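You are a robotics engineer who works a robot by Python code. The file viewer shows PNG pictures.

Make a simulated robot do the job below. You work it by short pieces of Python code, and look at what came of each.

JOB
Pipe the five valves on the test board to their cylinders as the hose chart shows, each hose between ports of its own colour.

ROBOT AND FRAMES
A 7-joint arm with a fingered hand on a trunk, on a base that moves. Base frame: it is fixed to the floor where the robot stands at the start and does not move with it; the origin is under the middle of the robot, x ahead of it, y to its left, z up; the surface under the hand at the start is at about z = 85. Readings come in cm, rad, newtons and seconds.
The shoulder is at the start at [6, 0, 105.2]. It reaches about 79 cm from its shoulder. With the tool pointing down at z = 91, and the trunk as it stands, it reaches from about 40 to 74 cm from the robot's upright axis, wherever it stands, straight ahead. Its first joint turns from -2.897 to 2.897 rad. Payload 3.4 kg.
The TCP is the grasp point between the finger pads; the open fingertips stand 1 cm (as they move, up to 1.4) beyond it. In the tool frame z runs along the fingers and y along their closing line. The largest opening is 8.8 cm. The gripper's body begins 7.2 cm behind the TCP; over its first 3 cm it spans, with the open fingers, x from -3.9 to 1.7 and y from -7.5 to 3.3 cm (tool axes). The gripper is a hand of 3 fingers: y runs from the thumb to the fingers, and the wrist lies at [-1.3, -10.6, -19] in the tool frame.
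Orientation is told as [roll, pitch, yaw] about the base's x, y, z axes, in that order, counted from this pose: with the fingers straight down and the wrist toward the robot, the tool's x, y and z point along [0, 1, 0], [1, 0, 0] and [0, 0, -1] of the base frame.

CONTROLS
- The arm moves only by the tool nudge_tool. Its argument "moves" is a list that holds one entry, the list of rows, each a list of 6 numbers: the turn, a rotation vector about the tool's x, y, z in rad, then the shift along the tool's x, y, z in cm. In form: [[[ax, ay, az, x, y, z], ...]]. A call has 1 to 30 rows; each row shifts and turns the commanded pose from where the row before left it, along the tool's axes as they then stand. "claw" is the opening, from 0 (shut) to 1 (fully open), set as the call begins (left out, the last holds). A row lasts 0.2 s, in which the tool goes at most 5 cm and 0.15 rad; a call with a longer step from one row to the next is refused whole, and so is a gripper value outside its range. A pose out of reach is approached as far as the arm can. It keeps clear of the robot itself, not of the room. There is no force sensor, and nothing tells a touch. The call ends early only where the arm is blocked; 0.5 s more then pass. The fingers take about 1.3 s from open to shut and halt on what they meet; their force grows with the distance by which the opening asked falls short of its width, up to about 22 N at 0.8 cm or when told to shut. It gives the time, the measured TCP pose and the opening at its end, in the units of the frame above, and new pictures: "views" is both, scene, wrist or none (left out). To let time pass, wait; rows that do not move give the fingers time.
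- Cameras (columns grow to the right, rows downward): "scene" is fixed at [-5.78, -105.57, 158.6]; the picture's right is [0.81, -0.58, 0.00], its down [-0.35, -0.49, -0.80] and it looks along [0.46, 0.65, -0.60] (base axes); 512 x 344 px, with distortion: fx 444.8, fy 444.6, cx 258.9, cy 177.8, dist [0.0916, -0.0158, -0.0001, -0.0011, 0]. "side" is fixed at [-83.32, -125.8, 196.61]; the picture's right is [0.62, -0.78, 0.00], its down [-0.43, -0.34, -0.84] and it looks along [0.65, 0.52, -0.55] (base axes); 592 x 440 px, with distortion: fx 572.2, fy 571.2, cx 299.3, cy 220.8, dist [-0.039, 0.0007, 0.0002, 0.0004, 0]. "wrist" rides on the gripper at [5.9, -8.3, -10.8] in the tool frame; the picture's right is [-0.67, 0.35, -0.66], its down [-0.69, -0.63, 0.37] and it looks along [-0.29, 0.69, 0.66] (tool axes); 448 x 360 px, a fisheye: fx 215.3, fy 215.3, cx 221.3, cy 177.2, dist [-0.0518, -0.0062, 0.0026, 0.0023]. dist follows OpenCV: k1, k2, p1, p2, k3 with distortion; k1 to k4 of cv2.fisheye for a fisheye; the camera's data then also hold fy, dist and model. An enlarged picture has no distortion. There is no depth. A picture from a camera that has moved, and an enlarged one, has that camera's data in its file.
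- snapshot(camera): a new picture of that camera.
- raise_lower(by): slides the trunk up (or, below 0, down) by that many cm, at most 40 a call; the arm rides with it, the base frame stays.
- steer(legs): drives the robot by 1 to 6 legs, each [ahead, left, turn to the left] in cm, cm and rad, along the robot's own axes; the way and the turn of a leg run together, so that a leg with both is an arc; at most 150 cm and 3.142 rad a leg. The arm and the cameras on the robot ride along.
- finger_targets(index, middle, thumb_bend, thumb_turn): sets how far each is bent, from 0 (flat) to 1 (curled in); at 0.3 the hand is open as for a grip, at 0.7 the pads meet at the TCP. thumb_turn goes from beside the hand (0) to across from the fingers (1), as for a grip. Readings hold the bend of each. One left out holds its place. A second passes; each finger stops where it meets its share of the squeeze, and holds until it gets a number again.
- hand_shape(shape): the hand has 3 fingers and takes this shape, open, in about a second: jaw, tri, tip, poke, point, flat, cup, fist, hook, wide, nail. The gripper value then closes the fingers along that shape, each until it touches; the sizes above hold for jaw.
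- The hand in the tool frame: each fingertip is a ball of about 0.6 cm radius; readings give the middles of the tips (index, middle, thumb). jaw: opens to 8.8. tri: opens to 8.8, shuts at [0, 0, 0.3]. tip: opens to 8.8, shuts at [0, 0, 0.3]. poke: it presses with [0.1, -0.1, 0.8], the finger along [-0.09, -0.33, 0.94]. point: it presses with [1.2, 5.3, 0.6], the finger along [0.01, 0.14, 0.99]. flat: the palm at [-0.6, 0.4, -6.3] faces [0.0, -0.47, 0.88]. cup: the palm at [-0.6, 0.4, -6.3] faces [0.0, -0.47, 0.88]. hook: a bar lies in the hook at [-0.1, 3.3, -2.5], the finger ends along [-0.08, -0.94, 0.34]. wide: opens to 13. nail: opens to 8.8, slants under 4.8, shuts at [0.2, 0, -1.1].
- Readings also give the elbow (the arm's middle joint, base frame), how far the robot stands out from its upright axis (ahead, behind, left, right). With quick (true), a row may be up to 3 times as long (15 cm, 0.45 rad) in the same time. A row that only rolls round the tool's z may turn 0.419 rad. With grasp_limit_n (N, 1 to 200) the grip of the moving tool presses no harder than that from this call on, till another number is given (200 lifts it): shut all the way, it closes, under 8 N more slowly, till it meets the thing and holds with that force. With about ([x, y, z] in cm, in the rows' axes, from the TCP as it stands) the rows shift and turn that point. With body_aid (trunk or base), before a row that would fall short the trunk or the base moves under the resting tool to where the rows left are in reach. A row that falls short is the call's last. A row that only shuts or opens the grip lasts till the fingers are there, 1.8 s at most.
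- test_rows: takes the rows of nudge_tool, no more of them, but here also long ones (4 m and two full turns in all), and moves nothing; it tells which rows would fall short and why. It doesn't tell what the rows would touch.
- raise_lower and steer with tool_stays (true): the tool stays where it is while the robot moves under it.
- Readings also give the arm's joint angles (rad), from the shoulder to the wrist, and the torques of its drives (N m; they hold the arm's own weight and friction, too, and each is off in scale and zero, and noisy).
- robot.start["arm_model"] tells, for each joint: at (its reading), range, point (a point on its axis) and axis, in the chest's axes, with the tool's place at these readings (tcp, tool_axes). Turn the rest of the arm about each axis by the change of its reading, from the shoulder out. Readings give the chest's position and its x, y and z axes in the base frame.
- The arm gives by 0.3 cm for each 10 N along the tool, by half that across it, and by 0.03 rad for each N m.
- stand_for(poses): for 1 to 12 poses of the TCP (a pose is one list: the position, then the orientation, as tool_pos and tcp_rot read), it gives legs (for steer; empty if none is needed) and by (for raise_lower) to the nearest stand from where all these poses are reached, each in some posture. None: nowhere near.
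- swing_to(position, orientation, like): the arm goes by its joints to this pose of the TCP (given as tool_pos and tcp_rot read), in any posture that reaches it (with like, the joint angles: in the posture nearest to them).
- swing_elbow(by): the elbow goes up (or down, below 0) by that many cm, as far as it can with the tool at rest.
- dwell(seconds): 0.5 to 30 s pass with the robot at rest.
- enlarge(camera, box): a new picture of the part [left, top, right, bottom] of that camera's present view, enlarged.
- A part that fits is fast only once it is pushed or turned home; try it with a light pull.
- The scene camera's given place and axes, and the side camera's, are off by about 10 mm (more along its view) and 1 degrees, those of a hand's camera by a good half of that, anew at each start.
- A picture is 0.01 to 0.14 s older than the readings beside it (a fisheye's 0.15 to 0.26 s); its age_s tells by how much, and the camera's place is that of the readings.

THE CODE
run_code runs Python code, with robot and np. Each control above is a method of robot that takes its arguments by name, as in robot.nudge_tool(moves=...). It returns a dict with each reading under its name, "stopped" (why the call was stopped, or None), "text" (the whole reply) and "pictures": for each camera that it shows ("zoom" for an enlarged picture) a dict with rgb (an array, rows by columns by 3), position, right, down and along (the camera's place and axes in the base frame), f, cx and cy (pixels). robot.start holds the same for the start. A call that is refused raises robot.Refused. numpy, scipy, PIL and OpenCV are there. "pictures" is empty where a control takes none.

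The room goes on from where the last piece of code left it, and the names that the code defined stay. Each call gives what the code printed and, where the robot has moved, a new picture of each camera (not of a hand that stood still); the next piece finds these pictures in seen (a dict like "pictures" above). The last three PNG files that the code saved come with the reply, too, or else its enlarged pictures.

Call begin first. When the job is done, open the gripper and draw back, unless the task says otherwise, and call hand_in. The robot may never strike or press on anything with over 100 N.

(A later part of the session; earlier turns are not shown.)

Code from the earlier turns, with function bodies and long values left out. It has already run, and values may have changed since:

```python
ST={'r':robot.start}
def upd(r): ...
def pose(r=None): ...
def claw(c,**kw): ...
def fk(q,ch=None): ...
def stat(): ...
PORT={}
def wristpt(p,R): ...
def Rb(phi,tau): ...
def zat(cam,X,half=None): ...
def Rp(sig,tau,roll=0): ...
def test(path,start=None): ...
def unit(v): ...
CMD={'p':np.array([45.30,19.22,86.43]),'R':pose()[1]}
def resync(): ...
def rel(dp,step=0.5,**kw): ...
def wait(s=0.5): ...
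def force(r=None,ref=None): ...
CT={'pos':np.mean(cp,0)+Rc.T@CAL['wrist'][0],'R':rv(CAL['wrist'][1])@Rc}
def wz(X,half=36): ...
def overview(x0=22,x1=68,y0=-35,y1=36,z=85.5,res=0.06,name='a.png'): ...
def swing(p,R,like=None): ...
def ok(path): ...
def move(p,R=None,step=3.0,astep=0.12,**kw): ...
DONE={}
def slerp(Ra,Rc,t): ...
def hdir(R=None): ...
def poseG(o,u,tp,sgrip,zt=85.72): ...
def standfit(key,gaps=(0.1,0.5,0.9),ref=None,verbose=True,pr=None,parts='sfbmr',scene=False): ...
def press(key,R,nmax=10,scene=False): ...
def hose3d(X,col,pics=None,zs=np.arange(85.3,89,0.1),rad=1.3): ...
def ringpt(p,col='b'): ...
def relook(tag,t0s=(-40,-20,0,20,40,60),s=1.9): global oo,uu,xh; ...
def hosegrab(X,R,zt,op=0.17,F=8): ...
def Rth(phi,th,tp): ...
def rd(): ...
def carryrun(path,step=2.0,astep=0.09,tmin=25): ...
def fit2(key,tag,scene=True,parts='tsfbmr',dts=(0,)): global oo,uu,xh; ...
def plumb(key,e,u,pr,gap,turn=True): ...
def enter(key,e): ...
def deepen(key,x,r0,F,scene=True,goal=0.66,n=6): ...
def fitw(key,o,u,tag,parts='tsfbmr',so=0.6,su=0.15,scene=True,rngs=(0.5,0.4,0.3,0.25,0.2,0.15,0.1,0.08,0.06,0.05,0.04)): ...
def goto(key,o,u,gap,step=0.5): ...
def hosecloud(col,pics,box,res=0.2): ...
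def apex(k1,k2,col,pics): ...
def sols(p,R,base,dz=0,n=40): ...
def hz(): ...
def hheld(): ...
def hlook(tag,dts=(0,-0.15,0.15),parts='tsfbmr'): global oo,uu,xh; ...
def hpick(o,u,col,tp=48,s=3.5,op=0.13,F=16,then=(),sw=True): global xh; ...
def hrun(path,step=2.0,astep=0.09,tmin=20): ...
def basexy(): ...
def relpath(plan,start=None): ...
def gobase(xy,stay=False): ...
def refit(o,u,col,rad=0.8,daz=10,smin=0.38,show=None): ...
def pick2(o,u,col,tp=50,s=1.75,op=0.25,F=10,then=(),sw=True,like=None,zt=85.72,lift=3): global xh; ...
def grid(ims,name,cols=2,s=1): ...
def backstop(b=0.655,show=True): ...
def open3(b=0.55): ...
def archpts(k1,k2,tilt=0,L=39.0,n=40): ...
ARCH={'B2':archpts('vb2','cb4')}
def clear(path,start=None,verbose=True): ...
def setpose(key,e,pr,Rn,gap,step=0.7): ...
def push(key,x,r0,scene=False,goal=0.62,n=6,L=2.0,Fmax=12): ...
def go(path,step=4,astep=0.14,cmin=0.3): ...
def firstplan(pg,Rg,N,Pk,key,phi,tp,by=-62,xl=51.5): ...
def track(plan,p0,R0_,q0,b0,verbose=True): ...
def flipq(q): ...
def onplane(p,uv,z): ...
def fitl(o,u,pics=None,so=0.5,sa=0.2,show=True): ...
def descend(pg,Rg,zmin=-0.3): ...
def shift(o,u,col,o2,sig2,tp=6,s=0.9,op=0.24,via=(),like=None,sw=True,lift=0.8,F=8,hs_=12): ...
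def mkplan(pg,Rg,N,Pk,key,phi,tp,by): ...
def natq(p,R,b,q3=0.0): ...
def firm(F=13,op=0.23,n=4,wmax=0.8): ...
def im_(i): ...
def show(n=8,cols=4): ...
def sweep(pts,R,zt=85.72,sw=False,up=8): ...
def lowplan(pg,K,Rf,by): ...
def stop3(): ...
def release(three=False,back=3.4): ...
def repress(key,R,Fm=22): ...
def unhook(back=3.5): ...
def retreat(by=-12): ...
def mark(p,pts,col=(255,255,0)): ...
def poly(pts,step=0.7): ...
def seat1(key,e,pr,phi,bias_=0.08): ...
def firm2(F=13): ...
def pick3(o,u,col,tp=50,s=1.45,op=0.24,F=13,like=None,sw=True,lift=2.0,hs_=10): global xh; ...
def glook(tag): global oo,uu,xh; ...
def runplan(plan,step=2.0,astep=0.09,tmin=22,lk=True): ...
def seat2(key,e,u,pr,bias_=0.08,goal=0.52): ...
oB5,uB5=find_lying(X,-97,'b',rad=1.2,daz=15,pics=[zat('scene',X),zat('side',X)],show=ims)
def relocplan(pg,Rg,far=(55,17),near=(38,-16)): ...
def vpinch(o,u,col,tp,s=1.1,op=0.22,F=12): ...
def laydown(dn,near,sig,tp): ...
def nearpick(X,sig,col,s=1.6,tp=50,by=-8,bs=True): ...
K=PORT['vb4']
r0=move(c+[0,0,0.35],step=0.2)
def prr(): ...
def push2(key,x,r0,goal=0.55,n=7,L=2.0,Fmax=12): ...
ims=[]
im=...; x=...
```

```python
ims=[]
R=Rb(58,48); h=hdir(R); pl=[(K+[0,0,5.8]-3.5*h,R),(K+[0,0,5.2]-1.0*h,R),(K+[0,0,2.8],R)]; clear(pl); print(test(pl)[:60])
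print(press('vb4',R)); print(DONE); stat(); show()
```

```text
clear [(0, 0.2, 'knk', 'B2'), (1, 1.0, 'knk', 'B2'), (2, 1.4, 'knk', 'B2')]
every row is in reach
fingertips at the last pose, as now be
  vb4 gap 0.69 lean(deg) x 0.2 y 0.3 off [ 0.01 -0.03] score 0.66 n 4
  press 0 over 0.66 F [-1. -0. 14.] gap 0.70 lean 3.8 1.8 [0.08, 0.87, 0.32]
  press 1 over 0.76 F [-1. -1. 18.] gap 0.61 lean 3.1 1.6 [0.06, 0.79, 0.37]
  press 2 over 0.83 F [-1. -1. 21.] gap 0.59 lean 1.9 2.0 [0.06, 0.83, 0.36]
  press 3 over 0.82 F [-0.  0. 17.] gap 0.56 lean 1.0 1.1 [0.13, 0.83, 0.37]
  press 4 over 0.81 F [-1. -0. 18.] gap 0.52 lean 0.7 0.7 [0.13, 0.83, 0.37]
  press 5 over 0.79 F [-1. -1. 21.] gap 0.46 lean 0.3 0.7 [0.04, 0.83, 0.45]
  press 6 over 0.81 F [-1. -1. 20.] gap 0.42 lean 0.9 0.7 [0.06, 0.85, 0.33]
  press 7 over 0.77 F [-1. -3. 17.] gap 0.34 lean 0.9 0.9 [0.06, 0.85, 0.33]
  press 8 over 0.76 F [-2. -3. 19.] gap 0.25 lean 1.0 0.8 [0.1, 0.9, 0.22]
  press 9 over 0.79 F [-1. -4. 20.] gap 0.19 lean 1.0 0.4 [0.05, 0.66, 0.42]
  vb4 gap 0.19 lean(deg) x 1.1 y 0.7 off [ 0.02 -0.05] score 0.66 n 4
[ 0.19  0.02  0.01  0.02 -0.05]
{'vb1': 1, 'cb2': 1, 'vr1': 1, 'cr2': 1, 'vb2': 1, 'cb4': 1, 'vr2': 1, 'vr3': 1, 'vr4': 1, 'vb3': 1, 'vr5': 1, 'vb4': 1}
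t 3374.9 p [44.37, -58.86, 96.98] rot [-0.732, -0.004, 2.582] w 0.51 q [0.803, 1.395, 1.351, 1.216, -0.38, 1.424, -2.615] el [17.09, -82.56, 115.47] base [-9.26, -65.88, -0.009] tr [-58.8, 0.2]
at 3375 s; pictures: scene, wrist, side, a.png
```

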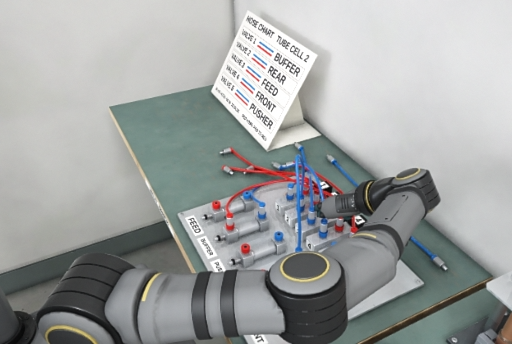

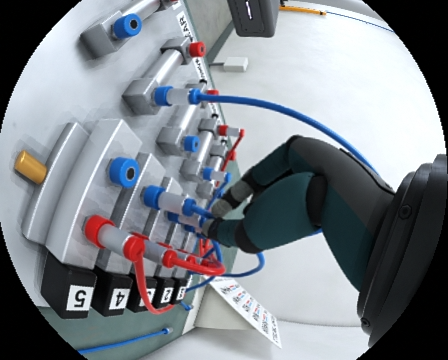

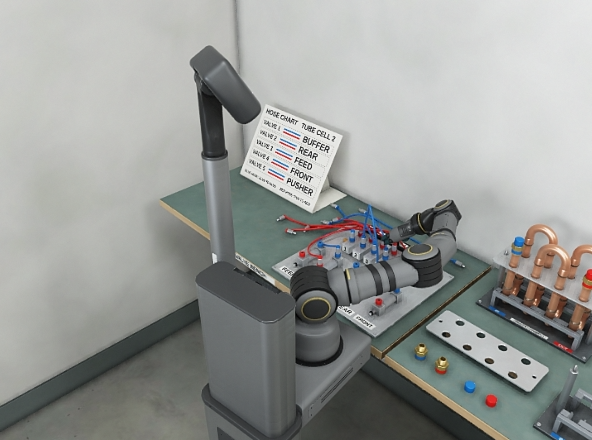

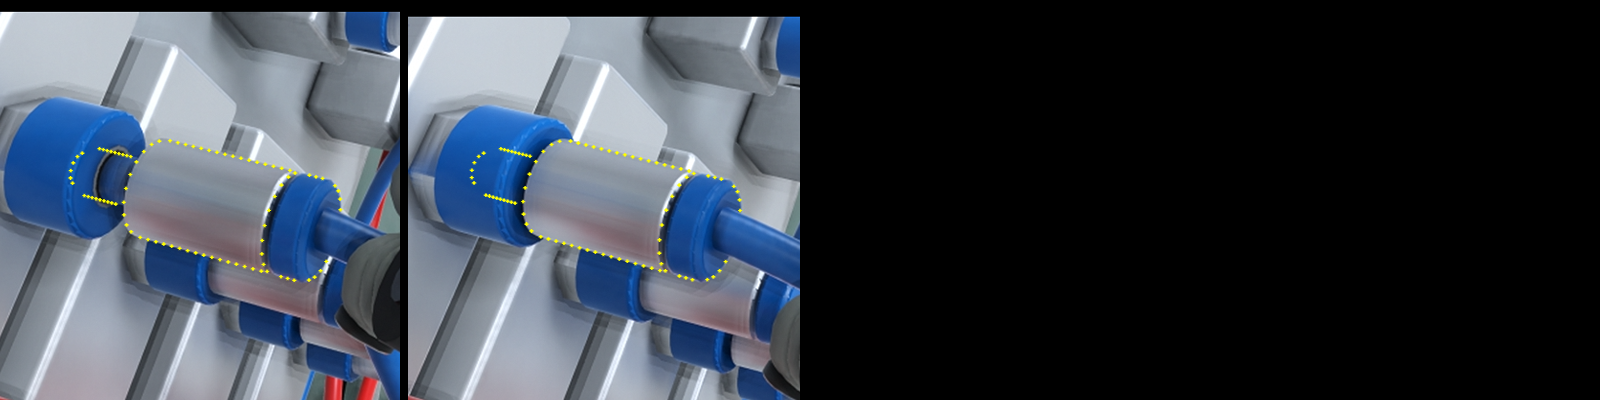

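```python
ims=[]
unhook(2.5); print(press('vb4',R)); stat(); show()
```

```text
vb4 gap 0.19 lean(deg) x 0.8 y 0.7 off [ 0.02 -0.04] score 0.69 n 4
  press 0 over 0.46 F [ 0.  1. 13.] gap -0.00 lean 0.6 -1.8 [0.06, 0.91, 0.33]
  press 1 over 0.68 F [-1. -0. 20.] gap -0.03 lean 0.6 -1.8 [0.05, 0.76, 0.39]
  vb4 gap 0.03 lean(deg) x 1.2 y -0.7 off [ 0.02 -0.04] score 0.67 n 4
[ 0.03  0.02 -0.01  0.02 -0.04]
t 3390.9 p [44.32, -58.77, 96.96] rot [-0.733, -0.003, 2.582] w 0.53 q [0.791, 1.391, 1.339, 1.201, -0.368, 1.428, -2.625] el [17.29, -82.31, 115.49] base [-9.25, -65.88, -0.009] tr [-58.8, 0.2]
at 3391 s; pictures: scene, wrist, side, a.png
```

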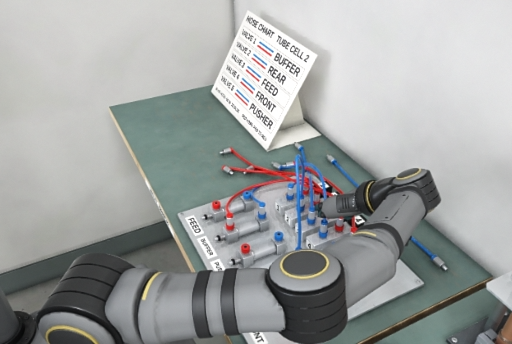

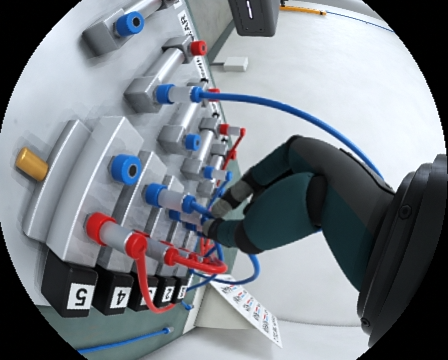

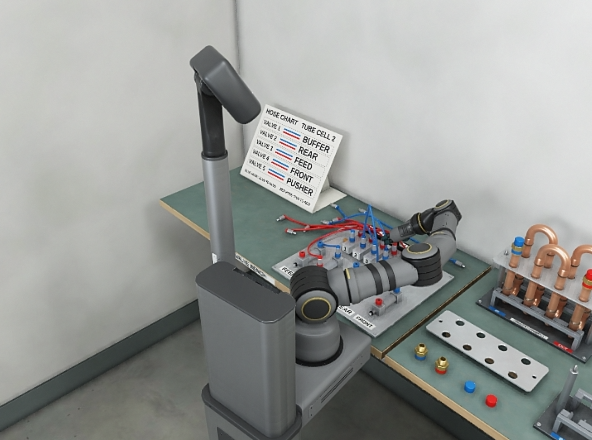

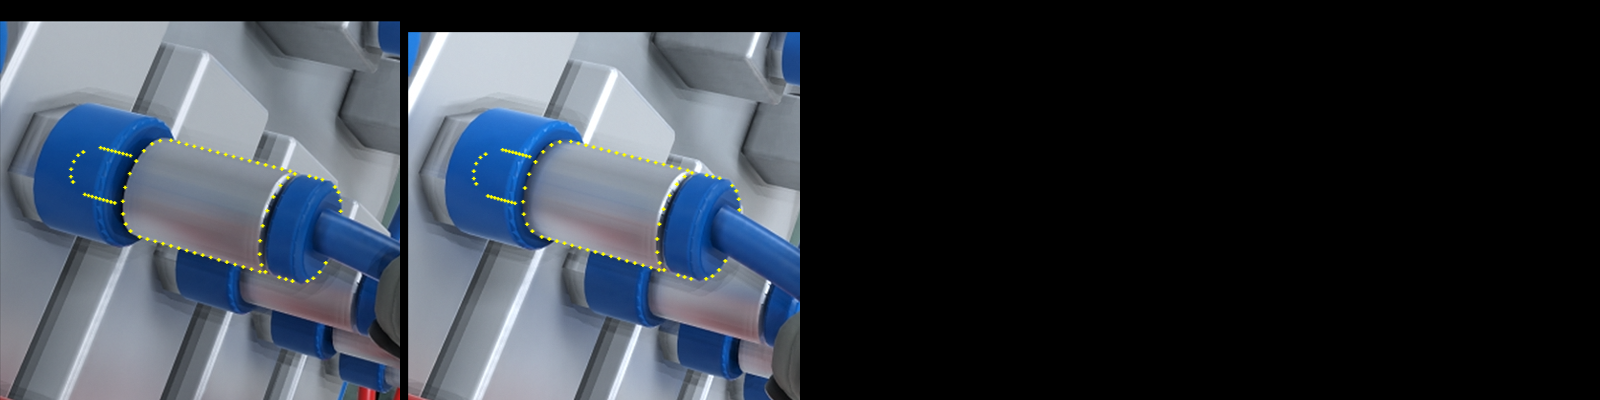

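```python
ims=[]
unhook(2.5); p=CMD['p'].copy()
ARCH['B4']=poly([PORT['vb4']+[0,0,1],PORT['vb4']+[0,0,4.5],(45.5,-56.5,99.5),(48.5,-51,100),(52,-43,97),(55,-34,91),(56,-28,86.5)])
pl=[(p+[1.5,-3.5,2.5],Rb(50,46)),(np.array([50,-69,104]),Rb(30,48)),(np.array([54,-72,110]),Rb(-10,55))]
print(go(pl,cmin=0.1)); upd(robot.swing_elbow(by=4)); resync()
tp=188; pg,Rg=poseG(oB5,uB5,tp,1.1); print(pg,wristpt(pg,Rg),pg+Rg@CT['pos'],pg+Rg@np.array([0,6,-6]))
up,dn=relocplan(pg,Rg,far=(52,15),near=(38,-18))
pre=[(np.array([57,-74,106]),Rb(-60,70)),(pg+[0,0,9],Rg),(pg,Rg)]
track(pre+up[:6],*pose(),ST['r']['joint angles'],basexy()); clear(pre+up)
ims.append(zat('scene',np.array([54,-34,90.]),50)); show()
```

```text
True
[ 62.44 -75.14  86.01] [ 51.32 -77.16 104.64] [ 55.08 -69.45  97.52] [ 68.21 -77.    91.95]
0 e 0.000 [ 0.33  0.65  0.25  1.24  0.08  0.57 -0.89]
1 e 0.000 [ 0.19  1.11 -0.    0.78  0.23  0.62 -0.12]
2 e 0.000 [ 0.2   1.3   0.03  0.72  0.24  0.48 -0.17]
3 e 0.000 [ 0.2   1.18  0.01  0.78  0.23  0.55 -0.14]
4 e 0.000 [ 0.03  0.95 -0.17  0.9   0.08  0.65 -0.05]
5 e 0.000 [-0.14  0.81 -0.27  0.73 -0.17  0.86 -0.29]
6 e 0.000 [-0.36  0.58 -0.26  0.87 -0.37  0.71 -0.59]
7 e 0.000 [-0.14  0.4  -0.19  1.14 -0.24  0.55 -0.82]
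8 e 0.000 [-0.27  0.3  -0.12  1.13 -0.35  0.45 -0.95]
clear [(0, 12.9, 'cam', 'B2'), (1, 12.4, 'cam', 'R3'), (2, 6.8, 'cam', 'R3'), (3, 6.9, 'cam', 'R3'), (4, 9.6, 'cam', 'R3'), (5, 13.4, 'cam', 'R1'), (6, 15.0, 'cam', 'B2'), (8, 17.9, 'cam', 'B2'), (10, 22.8, 'cam', 'B2'), (12, 28.3, 'cam', 'B2')]
at 3398 s; pictures: scene, wrist, side, a.png
```

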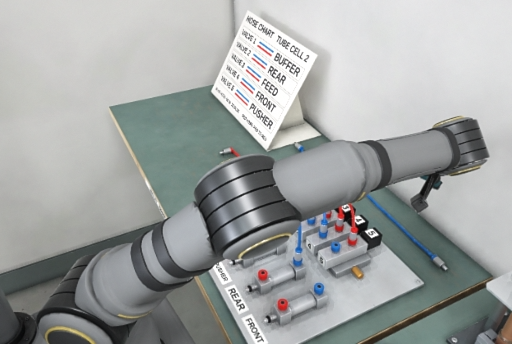

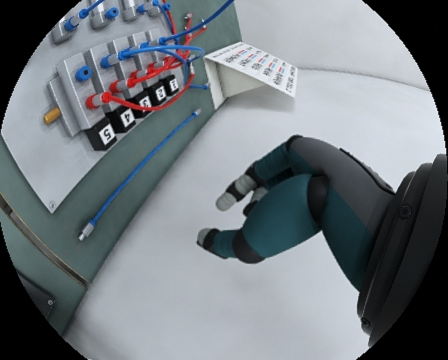

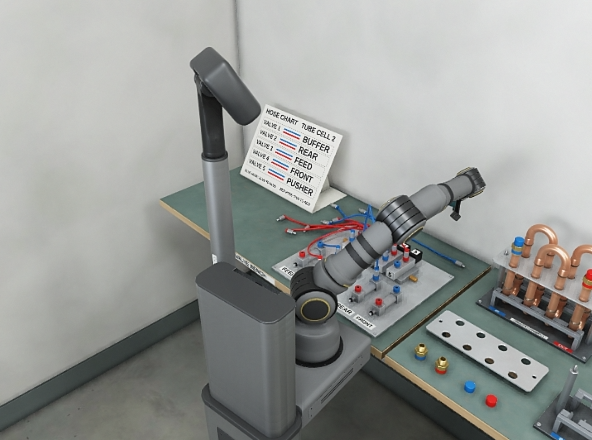

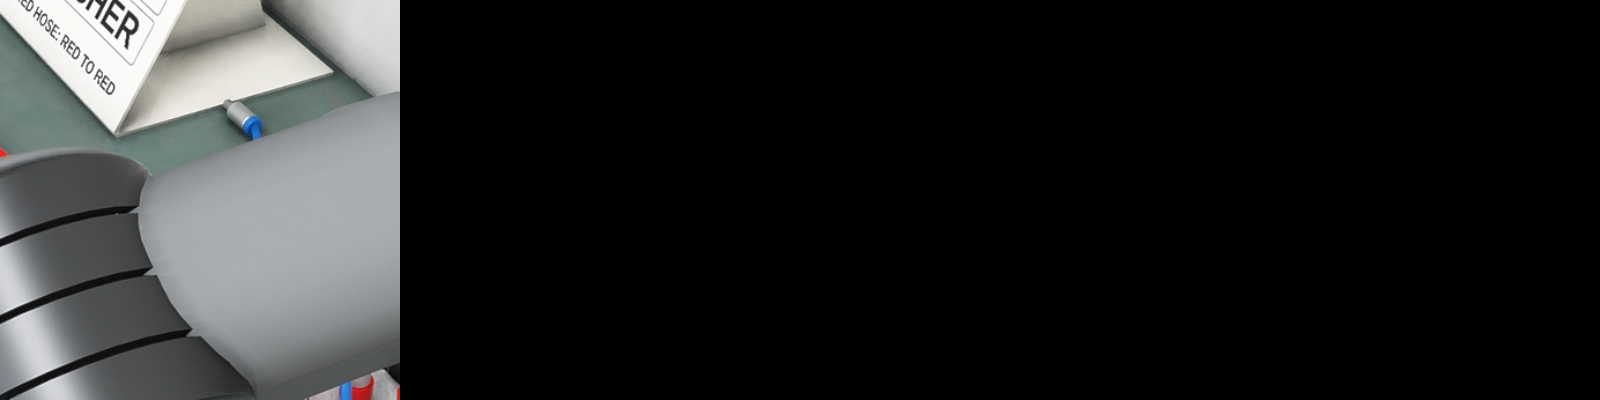

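```python
ims=[]
go(pre[:1])
if vpinch(oB5,uB5,'b',tp):
    if ok(relpath(up)):
        for k,s_ in enumerate(up):
            runplan([s_],step=2.5,astep=0.09,lk=False)
            if s_[0] is not None:
                T=np.array(ST['r']['fingertips']); print(k,ST['r']['width'],round(T[0,1]-T[2,1],2))
                if k in (1,9): ims.append(hz())
                if T[0,1]-T[2,1]<1.4: print('lost'); break
F_=np.array([39.,-11]); N_=np.array([54.,22]); d=unit(N_-F_); Z=lambda p,z:np.r_[p,z]
dn=[(None,(-4,-8)),(np.array([44,-14,133]),Rb(-70,32)),(None,(-4,2)),(Z(F_-1*d,131),Rb(-108,40)),(Z(F_-1*d,127),Rb(-110,42)),(Z(F_+5*d,124),Rb(-113,50)),(None,(-7,12)),(Z(F_+14*d,119.5),Rb(-113,65)),(Z(F_+24*d,109),Rb(-113,80)),(Z(F_+31*d,98),Rb(-113,90)),(Z(F_+34*d,90),Rb(-113,95))]
track(dn,*pose(),ST['r']['joint angles'],basexy())
stat(); show()
```

```text
refit [ 62.26 -76.02] az -100.1 sc 0.66
  touch [(-0.02, 0.2), (-0.1, 3.4)] tips [85.72 85.75]
  light 0.94 firm 1.01 [[0.17, 0.99, 0.34], [-0.08, -1.02, 0.27]]
0 0.98 1.95
1 0.98 1.95
2 0.97 2.12
3 0.96 1.97
base [-6.49, -56.22, -0.01] None
5 0.97 1.97
base [-3.98, -39.96, -0.009] None
7 0.96 1.97
base [-3.51, -21.52, -0.01] None
9 0.89 2.03
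0 e 0.000 [ 0.35  0.01 -0.05  1.45  0.7   0.61 -2.05]
1 e 0.000 [ 0.66 -0.35  0.63  1.73 -0.44  0.72 -0.49]
2 e 0.000 [ 0.59 -0.28  0.31  1.73 -0.26  0.59 -0.82]
3 e 0.000 [ 0.92 -0.21  0.85  1.6  -0.76  1.18  0.07]
4 e 0.000 [ 0.93 -0.22  0.86  1.72 -0.77  1.13  0.19]
5 e 0.000 [ 0.9  -0.04  1.06  1.64 -0.86  1.29  0.46]
6 e 0.000 [ 0.97  0.14  0.97  1.52 -0.98  1.18  0.34]
7 e 0.000 [ 0.84  0.25  1.02  1.51 -0.93  1.19  0.59]
8 e 0.000 [ 0.64  0.45  0.98  1.63 -1.06  1.    1.03]
9 e 0.000 [ 0.43  0.68  0.83  1.67 -1.33  0.8   1.45]
10 e 0.000 [ 0.3   0.87  0.7   1.64 -1.57  0.68  1.74]
t 3437.3 p [53.03, -24.19, 135.09] rot [-1.134, 0.004, 0.872] w 0.89 q [0.304, -0.126, 0.281, 1.585, 0.091, 0.452, -1.36] el [3.23, -20.44, 137.66] base [-3.51, -21.53, -0.01] tr [-58.7, 0.3]
at 3438 s; pictures: scene, wrist, side, a.png
```

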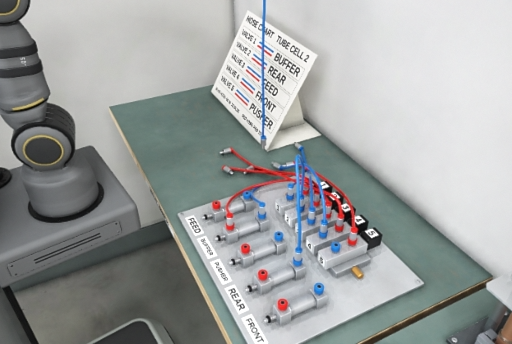

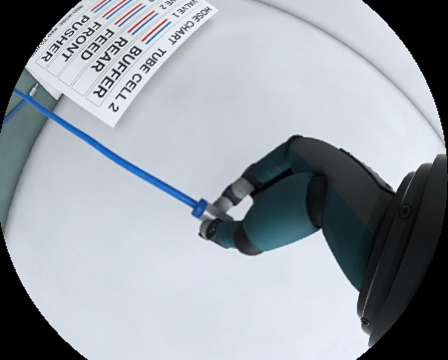

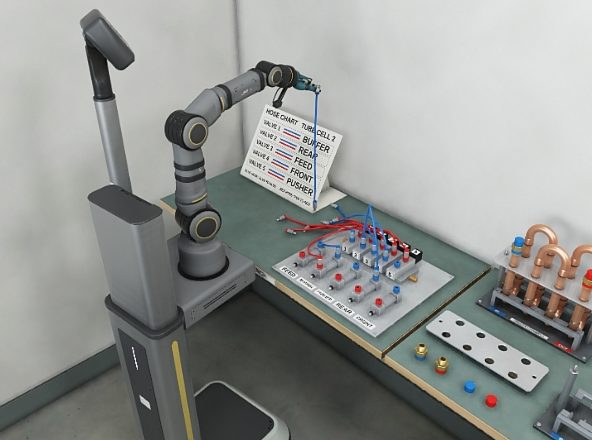

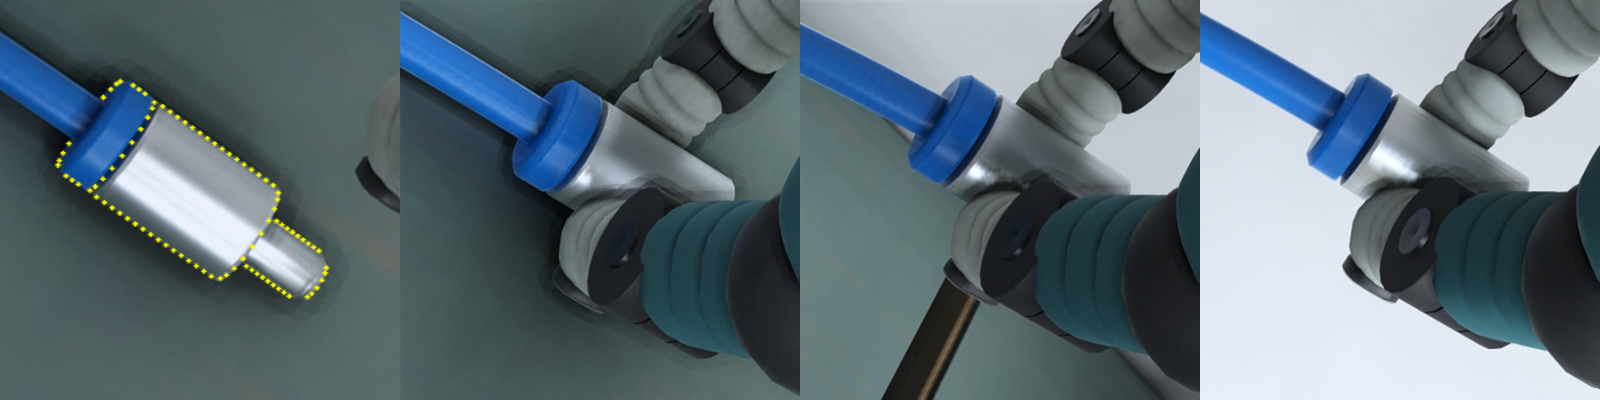

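```python
import inspect,time
print(pose()); 
for it in dn: print(np.round(it[0],1) if it[0] is not None else None, (np.round(it[1],2).tolist() if it[0] is None else ''))
```

```text
(array([ 53.03, -24.19, 135.09]), array([[-0.33,  0.64,  0.69],
       [ 0.27,  0.77, -0.58],
       [-0.91, -0.  , -0.42]]))
None [-4, -8]
[ 44 -14 133] 
None [-4, 2]
[ 38.6 -11.9 131. ] 
[ 38.6 -11.9 127. ] 
[ 41.1  -6.4 124. ] 
None [-7, 12]
[ 44.8   1.7 119.5] 
[ 48.9  10.8 109. ] 
[51.8 17.2 98. ] 
[53.1 20.  90. ] 
at 3438 s; pictures: none, as the robot has not moved
```

```python
ims=[]
for k,s_ in enumerate(dn):
    r=runplan([s_],step=2.5,astep=0.09,lk=False)
    if not r: print('stop',k); break
    if k==3: wait(1.5)
    if k in (3,4,5,7,8,9): ims.append(zat('scene',np.array([46,0,100.]),70))
    T_=np.array(ST['r']['fingertips'])
    if T_[0,1]-T_[2,1]<1.4: print('lost',k); break
stat(); show()
```

```text
base [-3.79, -7.89, -0.011] None
base [-4.19, 1.91, -0.008] None
base [-7.16, 11.88, -0.011] None
t 3465.0 p [52.84, 20.11, 90.04] rot [0.091, -0.003, -0.403] w 0.85 q [0.241, 0.831, 0.614, 1.644, -1.524, 0.632, 1.751] el [20.33, 8.36, 126.72] base [-7.16, 11.86, -0.011] tr [-58.7, 0.3]
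at 3465 s; pictures: scene, wrist, side, a.png
```

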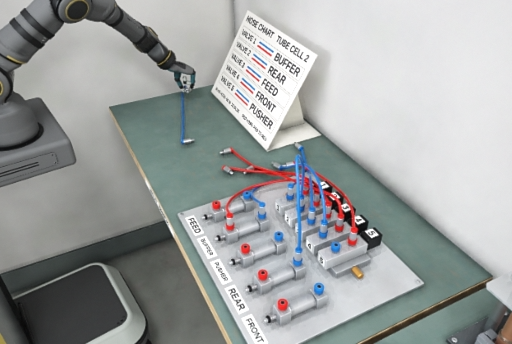

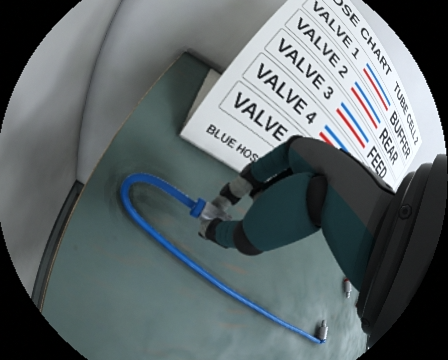

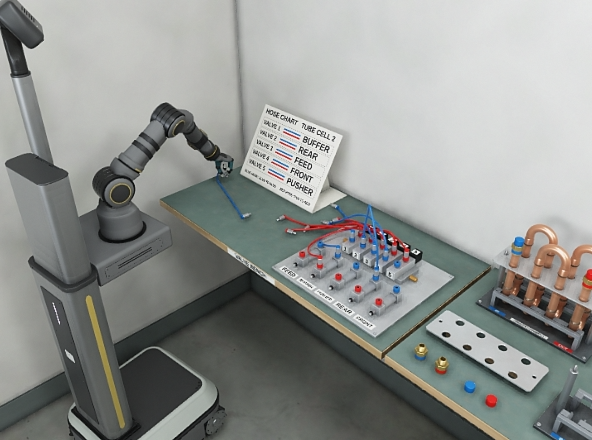

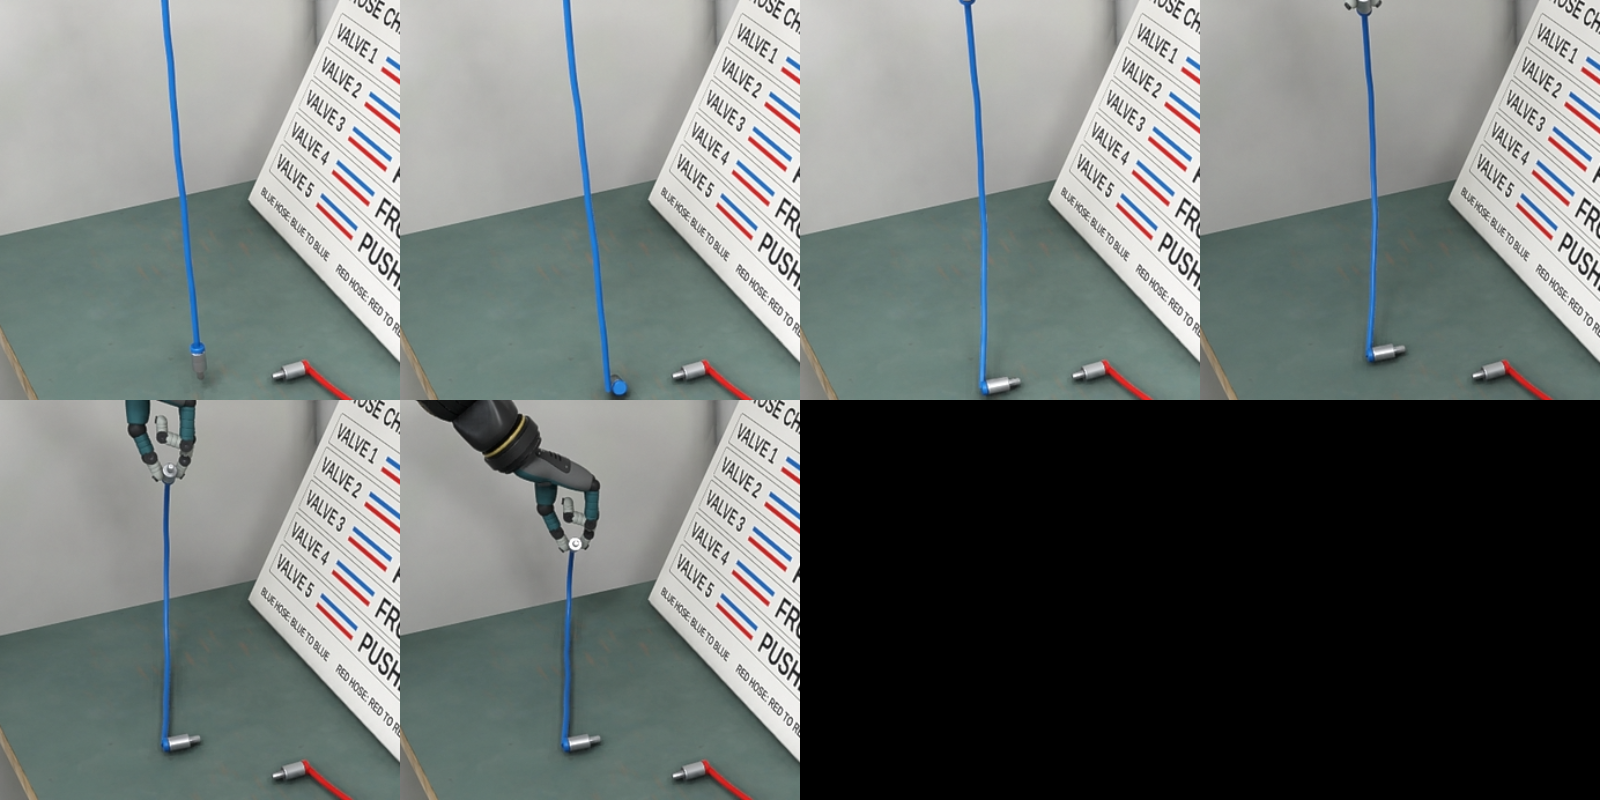

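```python
ims=[]
ims.append(zat('side',np.array([52,18,88.]),50)); ims.append(hz())
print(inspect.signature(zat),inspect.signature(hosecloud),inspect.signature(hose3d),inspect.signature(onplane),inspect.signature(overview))
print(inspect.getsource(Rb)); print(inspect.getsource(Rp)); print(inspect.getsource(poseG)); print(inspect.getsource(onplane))
pw=seen['wrist']
for uv in [(200,208),(165,188),(135,178),(125,192),(135,220),(180,258),(250,305),(320,342)]:
    try: print(uv,np.round(onplane(pw,uv,85.4),1),np.round(onplane(pw,uv,89),1))
    except Exception as e: print(e); break
show()
```

```text
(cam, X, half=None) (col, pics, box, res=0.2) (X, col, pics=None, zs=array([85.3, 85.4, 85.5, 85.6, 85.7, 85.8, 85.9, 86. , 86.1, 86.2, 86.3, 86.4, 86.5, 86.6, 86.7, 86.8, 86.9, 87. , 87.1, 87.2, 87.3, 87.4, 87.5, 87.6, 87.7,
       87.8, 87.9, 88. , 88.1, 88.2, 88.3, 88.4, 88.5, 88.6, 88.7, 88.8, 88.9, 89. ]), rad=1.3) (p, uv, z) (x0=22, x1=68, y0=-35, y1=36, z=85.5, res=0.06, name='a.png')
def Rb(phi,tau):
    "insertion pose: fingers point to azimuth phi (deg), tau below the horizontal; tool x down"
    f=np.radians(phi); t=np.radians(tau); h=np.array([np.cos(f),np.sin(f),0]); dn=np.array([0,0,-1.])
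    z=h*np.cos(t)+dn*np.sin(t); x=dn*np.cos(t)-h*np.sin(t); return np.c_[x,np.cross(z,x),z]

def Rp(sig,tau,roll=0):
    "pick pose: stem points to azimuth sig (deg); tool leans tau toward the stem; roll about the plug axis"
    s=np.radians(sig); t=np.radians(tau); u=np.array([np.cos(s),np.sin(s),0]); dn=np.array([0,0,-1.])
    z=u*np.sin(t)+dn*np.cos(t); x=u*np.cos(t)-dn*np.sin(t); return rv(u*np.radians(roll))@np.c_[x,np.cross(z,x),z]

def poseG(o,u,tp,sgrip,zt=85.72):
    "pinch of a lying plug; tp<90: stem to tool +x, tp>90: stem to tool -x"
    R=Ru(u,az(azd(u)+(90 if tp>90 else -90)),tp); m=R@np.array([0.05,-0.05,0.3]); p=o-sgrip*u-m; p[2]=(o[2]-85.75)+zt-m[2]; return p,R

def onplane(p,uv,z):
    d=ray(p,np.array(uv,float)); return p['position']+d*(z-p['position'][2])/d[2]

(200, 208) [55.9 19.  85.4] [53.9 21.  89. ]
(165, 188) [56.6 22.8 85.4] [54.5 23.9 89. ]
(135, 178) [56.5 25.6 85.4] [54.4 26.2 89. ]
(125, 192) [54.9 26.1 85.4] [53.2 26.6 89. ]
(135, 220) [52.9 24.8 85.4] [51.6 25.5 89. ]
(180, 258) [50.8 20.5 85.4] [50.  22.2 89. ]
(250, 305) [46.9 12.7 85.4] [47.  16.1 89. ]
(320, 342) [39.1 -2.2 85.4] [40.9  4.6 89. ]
at 3466 s; pictures: a.png
```

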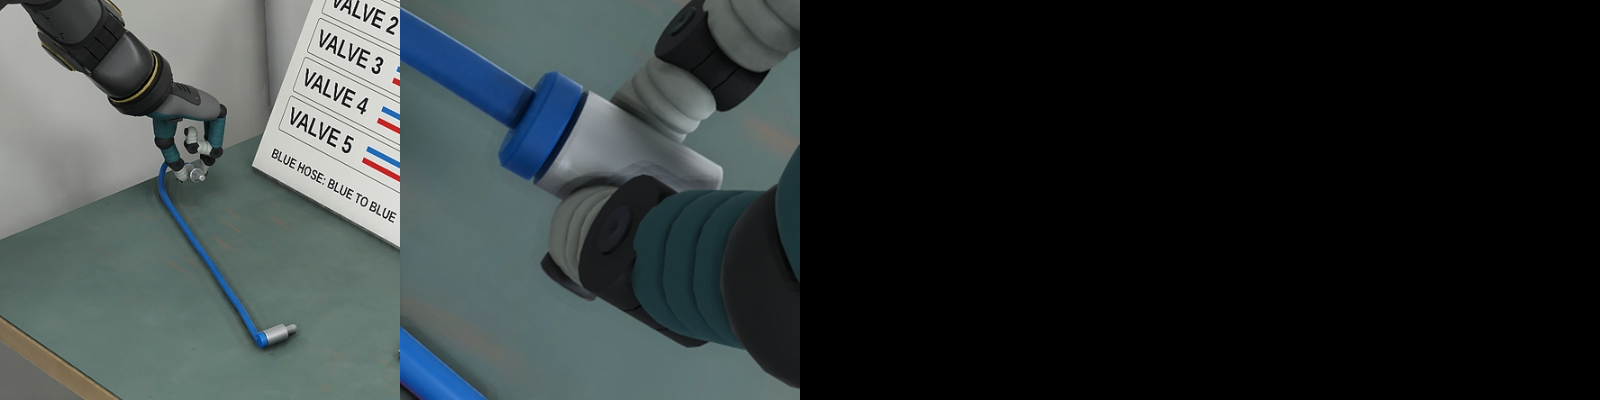

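```python
A_=np.array
up=[(A_([51,16,98.]),Rb(-105,80)),(A_([48,10,109.]),Rb(-85,55)),(None,(-4,4)),(A_([44,3,119.]),Rb(-60,35)),(A_([40.5,-1.5,127.]),Rb(-40,25)),(A_([40,-3,134.5]),Rb(-25,20)),(None,(-4,-14)),(A_([38,-12,134.5]),Rb(5,20)),(None,(-4,-26)),(A_([36,-20,134.5]),Rb(35,20))]
dn2=[(A_([36,-20,129.]),Rb(45,20)),(A_([36.3,-16,124.]),Rb(55,22)),(A_([37,-8,118.]),Rb(65,28)),(None,(-4,-14)),(A_([38.3,2,108.]),Rb(75,38)),(A_([39.6,11,97.]),Rb(78,52)),(A_([40.6,18,89.]),Rb(80,68)),(A_([40.8,19.5,86.6]),Rb(80,75))]
q0=np.array(ST['r']['joints']) if 'joints' in ST['r'] else None
print(ST['r'].keys())
```

```text
dict_keys(['stopped', 'text', 'time_s', 'tool_pos', 'tcp_rot', 'width', 'shape', 'bend', 'fingertips', 'joint angles', 'joint torques', 'elbow', "joints allow a turn about the tool's z of", 'trunk travel left (down, up)', 'robot x, y, heading', 'stands out', 'chest position', 'chest axes', 'pictures', 'bad'])
at 3466 s; pictures: none, as the robot has not moved
```

```python
q0=np.array(ST['r']['joint angles'])
w,m,q=track(up+dn2,CMD['p'],CMD['R'],q0,basexy()); print(w,m)
for s_ in dn2:
    if s_[0] is not None: print(np.round(wristpt(*s_),1), np.round(s_[0]+s_[1]@CT['pos'],1))
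```

```text
0 e 0.000 [ 0.35  0.64  0.73  1.68 -1.3   0.81  1.26]
1 e 0.000 [ 0.53  0.29  0.83  1.83 -1.23  0.81  0.67]
2 e 0.000 [ 0.38  0.27  0.9   1.86 -1.23  0.98  0.82]
3 e 0.000 [ 0.4  -0.38  0.54  2.19 -0.8   0.37 -0.04]
4 e 0.000 [-0.36 -0.67 -0.32  2.25 -0.53  0.33 -0.94]
5 e 0.000 [-0.82 -0.87 -0.62  2.01 -0.46  0.57 -1.37]
6 e 0.000 [-0.48 -0.56 -0.    2.02 -0.52  0.45 -0.82]
7 e 0.000 [-1.24 -1.08 -0.7   1.96 -0.33  0.78 -1.69]
8 e 0.000 [-1.23 -0.8  -0.56  2.02 -0.3   0.52 -1.46]
9 e 0.000 [-1.64 -1.23 -0.8   1.76 -0.21  1.12 -1.98]
10 e 0.000 [-1.71 -1.38 -0.9   1.81 -0.22  1.21 -2.13]
11 e 0.000 [-1.84 -1.43 -1.01  1.84 -0.25  1.24 -2.23]
12 e 0.000 [-2.1  -1.39 -1.19  1.8  -0.3   1.22 -2.29]
13 e 0.000 [-1.88 -1.45 -1.17  1.7  -0.25  1.52 -2.4 ]
14 e 0.000 [-2.2  -1.43 -1.4   1.67 -0.4   1.43 -2.45]
15 e 0.000 [-2.61 -1.44 -1.66  1.47 -0.55  1.34 -2.39]
16 e 0.423 [-2.84 -1.45 -1.82  1.09 -0.64  1.42 -2.27]
17 e 0.644 [-2.84 -1.45 -1.85  1.   -0.7   1.47 -2.19]
0.6443099143320805 0.020000000000000018
[ 31.2 -39.8 136.7] [ 33.2 -34.4 127.2]
[ 35.2 -36.1 132.3] [ 36.  -30.7 122.6]
[ 39.8 -27.1 128.1] [ 39.3 -22.6 117.9]
[ 44.9 -14.4 120.7] [ 43.1 -11.9 110. ]
[ 47.7  -1.6 112.8] [ 45.3  -1.7 101.9]
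[ 50.   10.3 107.1] [47.1  7.2 96.8]
[ 50.6  14.1 105.3] [47.4  9.7 95.5]
at 3466 s; pictures: none, as the robot has not moved
```

```python
for b in [(-6,-5),(-6,5),(-8,12)]:
    for q3 in (0.3,-0.3):
        qs=natq(A_([40.8,19.5,86.6]),Rb(75,70),b,q3)
        print(b,q3,[np.round(x,2).tolist() for x in qs])
for b in [(-6,-26),(-8,-14),(-10,-5)]:
    qs=natq(A_([36,-20,134.5]),Rb(35,20),b,0.3); print(b,[np.round(x,2).tolist() for x in qs])
```

```text
(-6, -5) 0.3 [[-0.17, 1.12, 0.3, 1.09, 0.34, 1.36, -2.8], [-0.17, 1.12, 0.3, 1.09, -2.8, -1.36, 0.34]]
(-6, -5) -0.3 [[-0.5, 1.12, -0.3, 1.09, -2.29, -1.5, 0.13]]
(-6, 5) 0.3 [[0.05, 1.03, 0.3, 1.27, 0.27, 1.37, -2.96], [0.03, 1.03, 0.27, 1.27, -2.84, -1.38, 0.17]]
(-6, 5) -0.3 [[-0.33, 1.03, -0.3, 1.27, -2.4, -1.51, -0.06]]
(-8, 12) 0.3 [[0.11, 1.08, 0.17, 1.15, -2.84, -1.5, 0.05]]
(-8, 12) -0.3 [[-0.2, 1.09, -0.34, 1.16, 0.69, 1.6, 2.98], [-0.18, 1.09, -0.3, 1.15, -2.48, -1.6, -0.13]]
(-6, -26) [[0.77, -0.16, 0.3, 1.69, 1.34, 1.77, -2.94], [0.77, -0.16, 0.3, 1.69, -1.8, -1.77, 0.2]]
(-8, -14) [[0.94, 0.18, 0.3, 1.33, 1.25, 1.95, -2.96], [0.94, 0.18, 0.3, 1.33, -1.89, -1.95, 0.18]]
(-10, -5) []
at 3466 s; pictures: none, as the robot has not moved
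```

```python
ims=[]
up=[(A_([51,16,98.]),Rb(-105,80)),(A_([48,10,109.]),Rb(-85,55)),(None,(-8,2)),(A_([44,3,119.]),Rb(-60,35)),(A_([41.5,-1.0,127.]),Rb(-45,25)),(A_([41,-2,136.]),Rb(-35,20)),(None,(-10,-16))]
w,m,q=track(up,CMD['p'],CMD['R'],q0,basexy()); print(w,m)
if w<0.02:
    for k,s_ in enumerate(up):
        if not runplan([s_],step=2.5,lk=False): print('stop',k); break
        if k in (1,4,5,6): ims.append(zat('scene',np.array([42,0,108.]),90))
        T_=np.array(ST['r']['fingertips'])
        if T_[0,1]-T_[2,1]<1.4: print('lost',k); break
    stat(); show()
```

```text
0 e 0.000 [ 0.35  0.64  0.73  1.68 -1.3   0.81  1.26]
1 e 0.000 [ 0.53  0.29  0.83  1.83 -1.23  0.81  0.67]
2 e 0.000 [ 0.25  0.47  0.85  1.64 -1.31  1.08  0.8 ]
3 e 0.000 [ 0.56 -0.2   0.77  2.04 -0.97  0.44  0.13]
4 e 0.000 [-0.03 -0.41  0.02  2.11 -0.5   0.25 -0.76]
5 e 0.000 [-0.51 -0.49 -0.39  1.88 -0.31  0.43 -1.23]
6 e 0.000 [-0.12 -0.22  0.37  1.69 -0.75  0.55 -0.49]
7.669055271470243e-05 0.4568201875479989
base [-7.57, 1.98, -0.009] None
base [-10.42, -16.22, -0.01] None
t 3482.6 p [41.01, -1.74, 136.12] rot [-1.224, 0.0, 0.962] w 0.79 q [-0.161, -0.195, 0.333, 1.667, -0.777, 0.55, -0.473] el [-6.56, -14.82, 137.41] base [-10.42, -16.22, -0.01] tr [-58.7, 0.3]
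at 3483 s; pictures: scene, wrist, side, a.png
```

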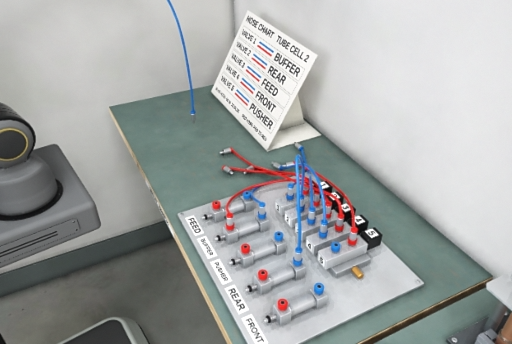

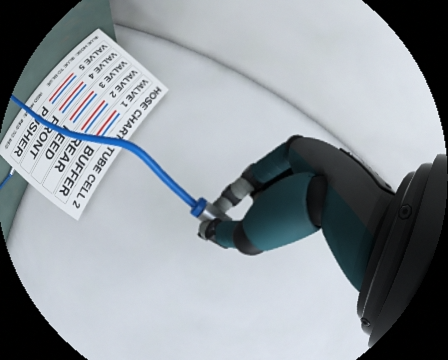

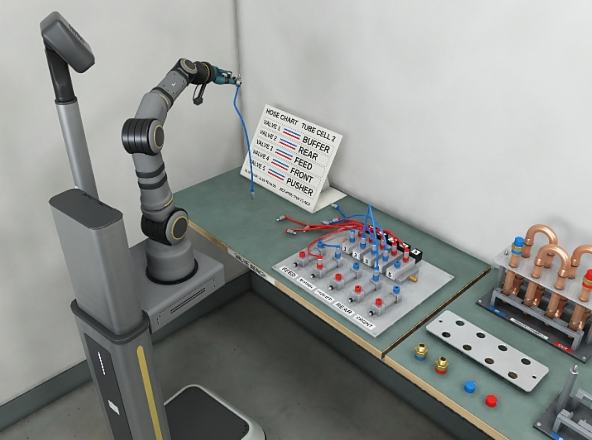

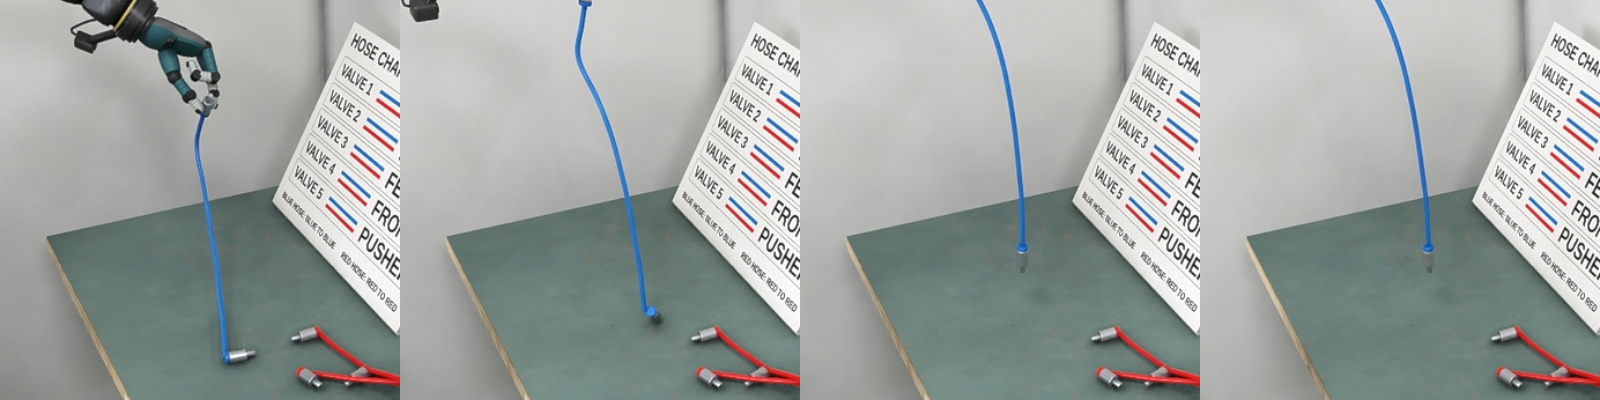

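```python
q0=np.array(ST['r']['joint angles'])
pt,Rt=A_([37,-10,138.]),Rb(20,20)
for q3 in (0.3,0.0,-0.3):
    qs=[a for a in natq(pt,Rt,basexy(),q3) if a[5]<0]
    for a in qs:
        print(q3,a.round(2))
        for t in (0.25,0.5,0.75):
            pp,RR,_,_=fk(q0+(a-q0)*t); print('   ',pp.round(1),'tip',(-RR[:,0]).round(2))
        dn2=[(None,(-10,-24)),(A_([35,-19,136.]),Rb(30,22)),(A_([35,-19,129.]),Rb(35,24)),(A_([35.6,-15,124.]),Rb(42,28)),(None,(-7,-14)),(A_([37,-8,118.]),Rb(52,34)),(A_([38.6,1,108.]),Rb(64,44)),(None,(-6,0)),(A_([40,10,97.]),Rb(72,55)),(A_([41.2,17,89.]),Rb(76,68)),(A_([41.5,18.5,86.6]),Rb(76,72))]
        print(track(dn2,pt,Rt,a,basexy(),verbose=False))
```

```text
0.3 [ 0.67 -0.14  0.3   1.55 -1.83 -1.45  0.4 ]
    [ 45.4  -4.1 144.1] tip [-0.03 -0.23  0.97]
    [ 45.5  -4.9 147.5] tip [-0.12 -0.19  0.97]
    [ 42.8  -6.1 144.7] tip [ 0.01 -0.07  1.  ]
(np.float64(9.783857007468466e-05), np.float64(0.03700764919036592), array([-0.09,  1.1 ,  0.24,  1.12, -2.83, -1.43,  0.25]))
0.0 [ 0.33 -0.13 -0.    1.55 -1.88 -1.42  0.41]
    [ 45.3  -4.1 144.1] tip [-0.02 -0.24  0.97]
    [ 45.4  -4.9 147.5] tip [-0.12 -0.2   0.97]
    [ 42.7  -6.1 144.8] tip [ 0.01 -0.07  1.  ]
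(np.float64(9.737896784962771e-05), np.float64(0.1135143241354144), array([-0.23,  1.08, -0.  ,  1.12, -2.63, -1.47,  0.16]))
-0.3 [-0.01 -0.14 -0.3   1.55 -1.93 -1.38  0.43]
    [ 45.2  -4.2 144.3] tip [-0.02 -0.24  0.97]
    [ 45.2  -5.  147.8] tip [-0.11 -0.21  0.97]
    [ 42.5  -6.1 145. ] tip [ 0.01 -0.08  1.  ]
(np.float64(9.980544743939232e-05), np.float64(0.08466368051085049), array([-0.38,  1.1 , -0.26,  1.12, -2.41, -1.53,  0.06]))
at 3483 s; pictures: none, as the robot has not moved
```

```python
ims=[]
ql=np.array([0.33,-0.13,0,1.55,-1.88,-1.42,0.41])
swing(pt,Rt,like=ql); wait(2); stat()
runplan(dn2[:2],step=2.0,lk=False); wait(2); stat()
ims.append(zat('scene',np.array([38,-18,100.]),90)); ims.append(zat('side',np.array([38,-18,105.]),90)); ims.append(hz()); show()
```

```text
Traceback (most recent call last):
  File "code363", line 3, in <module>
    swing(pt,Rt,like=ql); wait(2); stat()
    ~~~~~^^^^^^^^^^^^^^^
  File "code38", line 5, in swing
    r=upd(robot.swing_to(position=[float(v) for v in p],orientation=[float(v) for v in R2rpy(R)],**k)); CMD['p'],CMD['R']=np.array(p,float),R; ERR.clear()
          ~~~~~~~~~~~~~~^^^^^^^^^^^^^^^^^^^^^^^^^^^^^^^^^^^^^^^^^^^^^^^^^^^^^^^^^^^^^^^^^^^^^^^^^^^^^
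Refused: it found no way there; nothing moved
at 3483 s; pictures: scene, wrist, side
```

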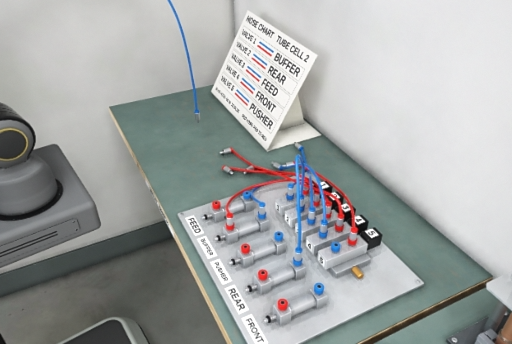

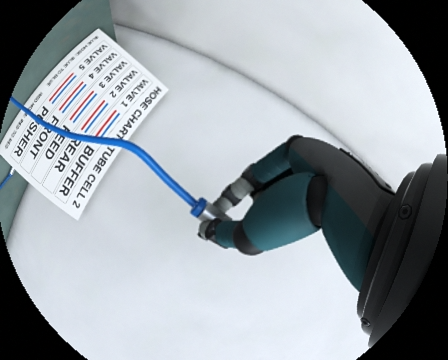

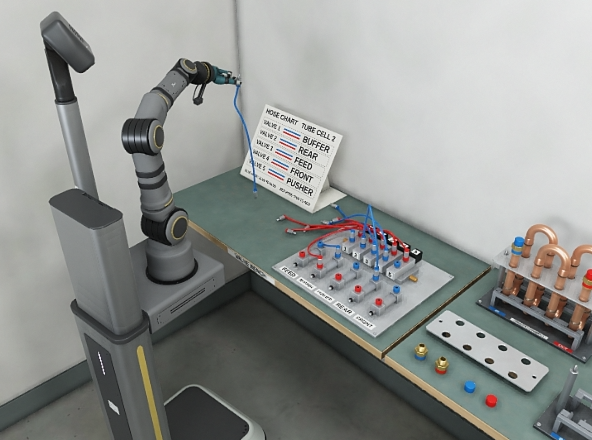

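```python
q0=np.array(ST['r']['joint angles'])
dn3=[(A_([38,-8,136.]),Rb(-25,22)),(None,(-8,-30)),(A_([35,-19,136.]),Rb(-5,25)),(A_([35,-19,129.]),Rb(0,27)),(A_([35.6,-15,124.]),Rb(10,30)),(A_([37,-8,118.]),Rb(28,36)),(None,(-5,-18)),(A_([38.6,1,108.]),Rb(48,46)),(None,(-4,-6)),(A_([40,10,97.]),Rb(62,58)),(A_([41.2,17,89.]),Rb(70,70)),(A_([41.5,18.5,86.6]),Rb(72,74))]
print(track(dn3,CMD['p'],CMD['R'],q0,basexy()))
for s_ in dn3:
    if s_[0] is not None: print(np.round(wristpt(*s_),1), np.round(s_[0]+s_[1]@CT['pos'],1))
```

```text
0 e 0.000 [-0.5  -0.43 -0.17  1.85 -0.25  0.45 -1.14]
1 e 0.000 [-0.21 -0.28  0.44  1.71 -0.63  0.57 -0.54]
2 e 0.000 [-0.88 -0.64 -0.42  1.91 -0.01  0.61 -1.54]
3 e 0.000 [-0.99 -0.73 -0.57  2.12  0.02  0.5  -1.69]
4 e 0.000 [-1.27 -0.73 -0.79  2.17  0.07  0.46 -1.86]
5 e 0.000 [-1.84 -0.74 -1.25  2.02  0.11  0.55 -2.11]
6 e 0.000 [-1.44 -0.96 -1.12  2.12  0.04  0.82 -2.2 ]
7 e 0.000 [-2.07 -0.95 -1.57  1.91 -0.04  0.91 -2.33]
8 e 0.000 [-1.75 -1.03 -1.53  1.9  -0.08  1.18 -2.48]
9 e 0.000 [-2.33 -1.11 -1.87  1.69 -0.24  1.16 -2.44]
10 e 0.000 [-2.82 -1.27 -2.07  1.32 -0.36  1.27 -2.36]
11 e 0.100 [-2.84 -1.45 -1.93  1.18 -0.62  1.38 -2.23]
(np.float64(0.10016070925123878), np.float64(0.020000000000000018), array([-2.84, -1.45, -1.93,  1.18, -0.62,  1.38, -2.23]))
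[ 18.  -10.4 144.3] [ 23.4 -10.3 134.6]
[ 17.5 -28.1 145.2] [ 22.1 -26.1 135.2]
[ 18.7 -29.6 138.8] [ 22.7 -27.2 128.7]
[ 21.9 -28.2 134.6] [ 24.9 -25.2 124.3]
[ 29.1 -24.2 130.2] [ 30.1 -21.  119.6]
[ 38.3 -15.2 122.6] [ 36.9 -13.2 111.7]
[ 45.1  -2.9 113.8] [ 42.2  -3.3 103. ]
[ 49.4   8.4 107.3] [45.8  5.5 97.1]
[ 50.3  11.4 105.2] [46.7  7.7 95.4]
at 3483 s; pictures: none, as the robot has not moved
```

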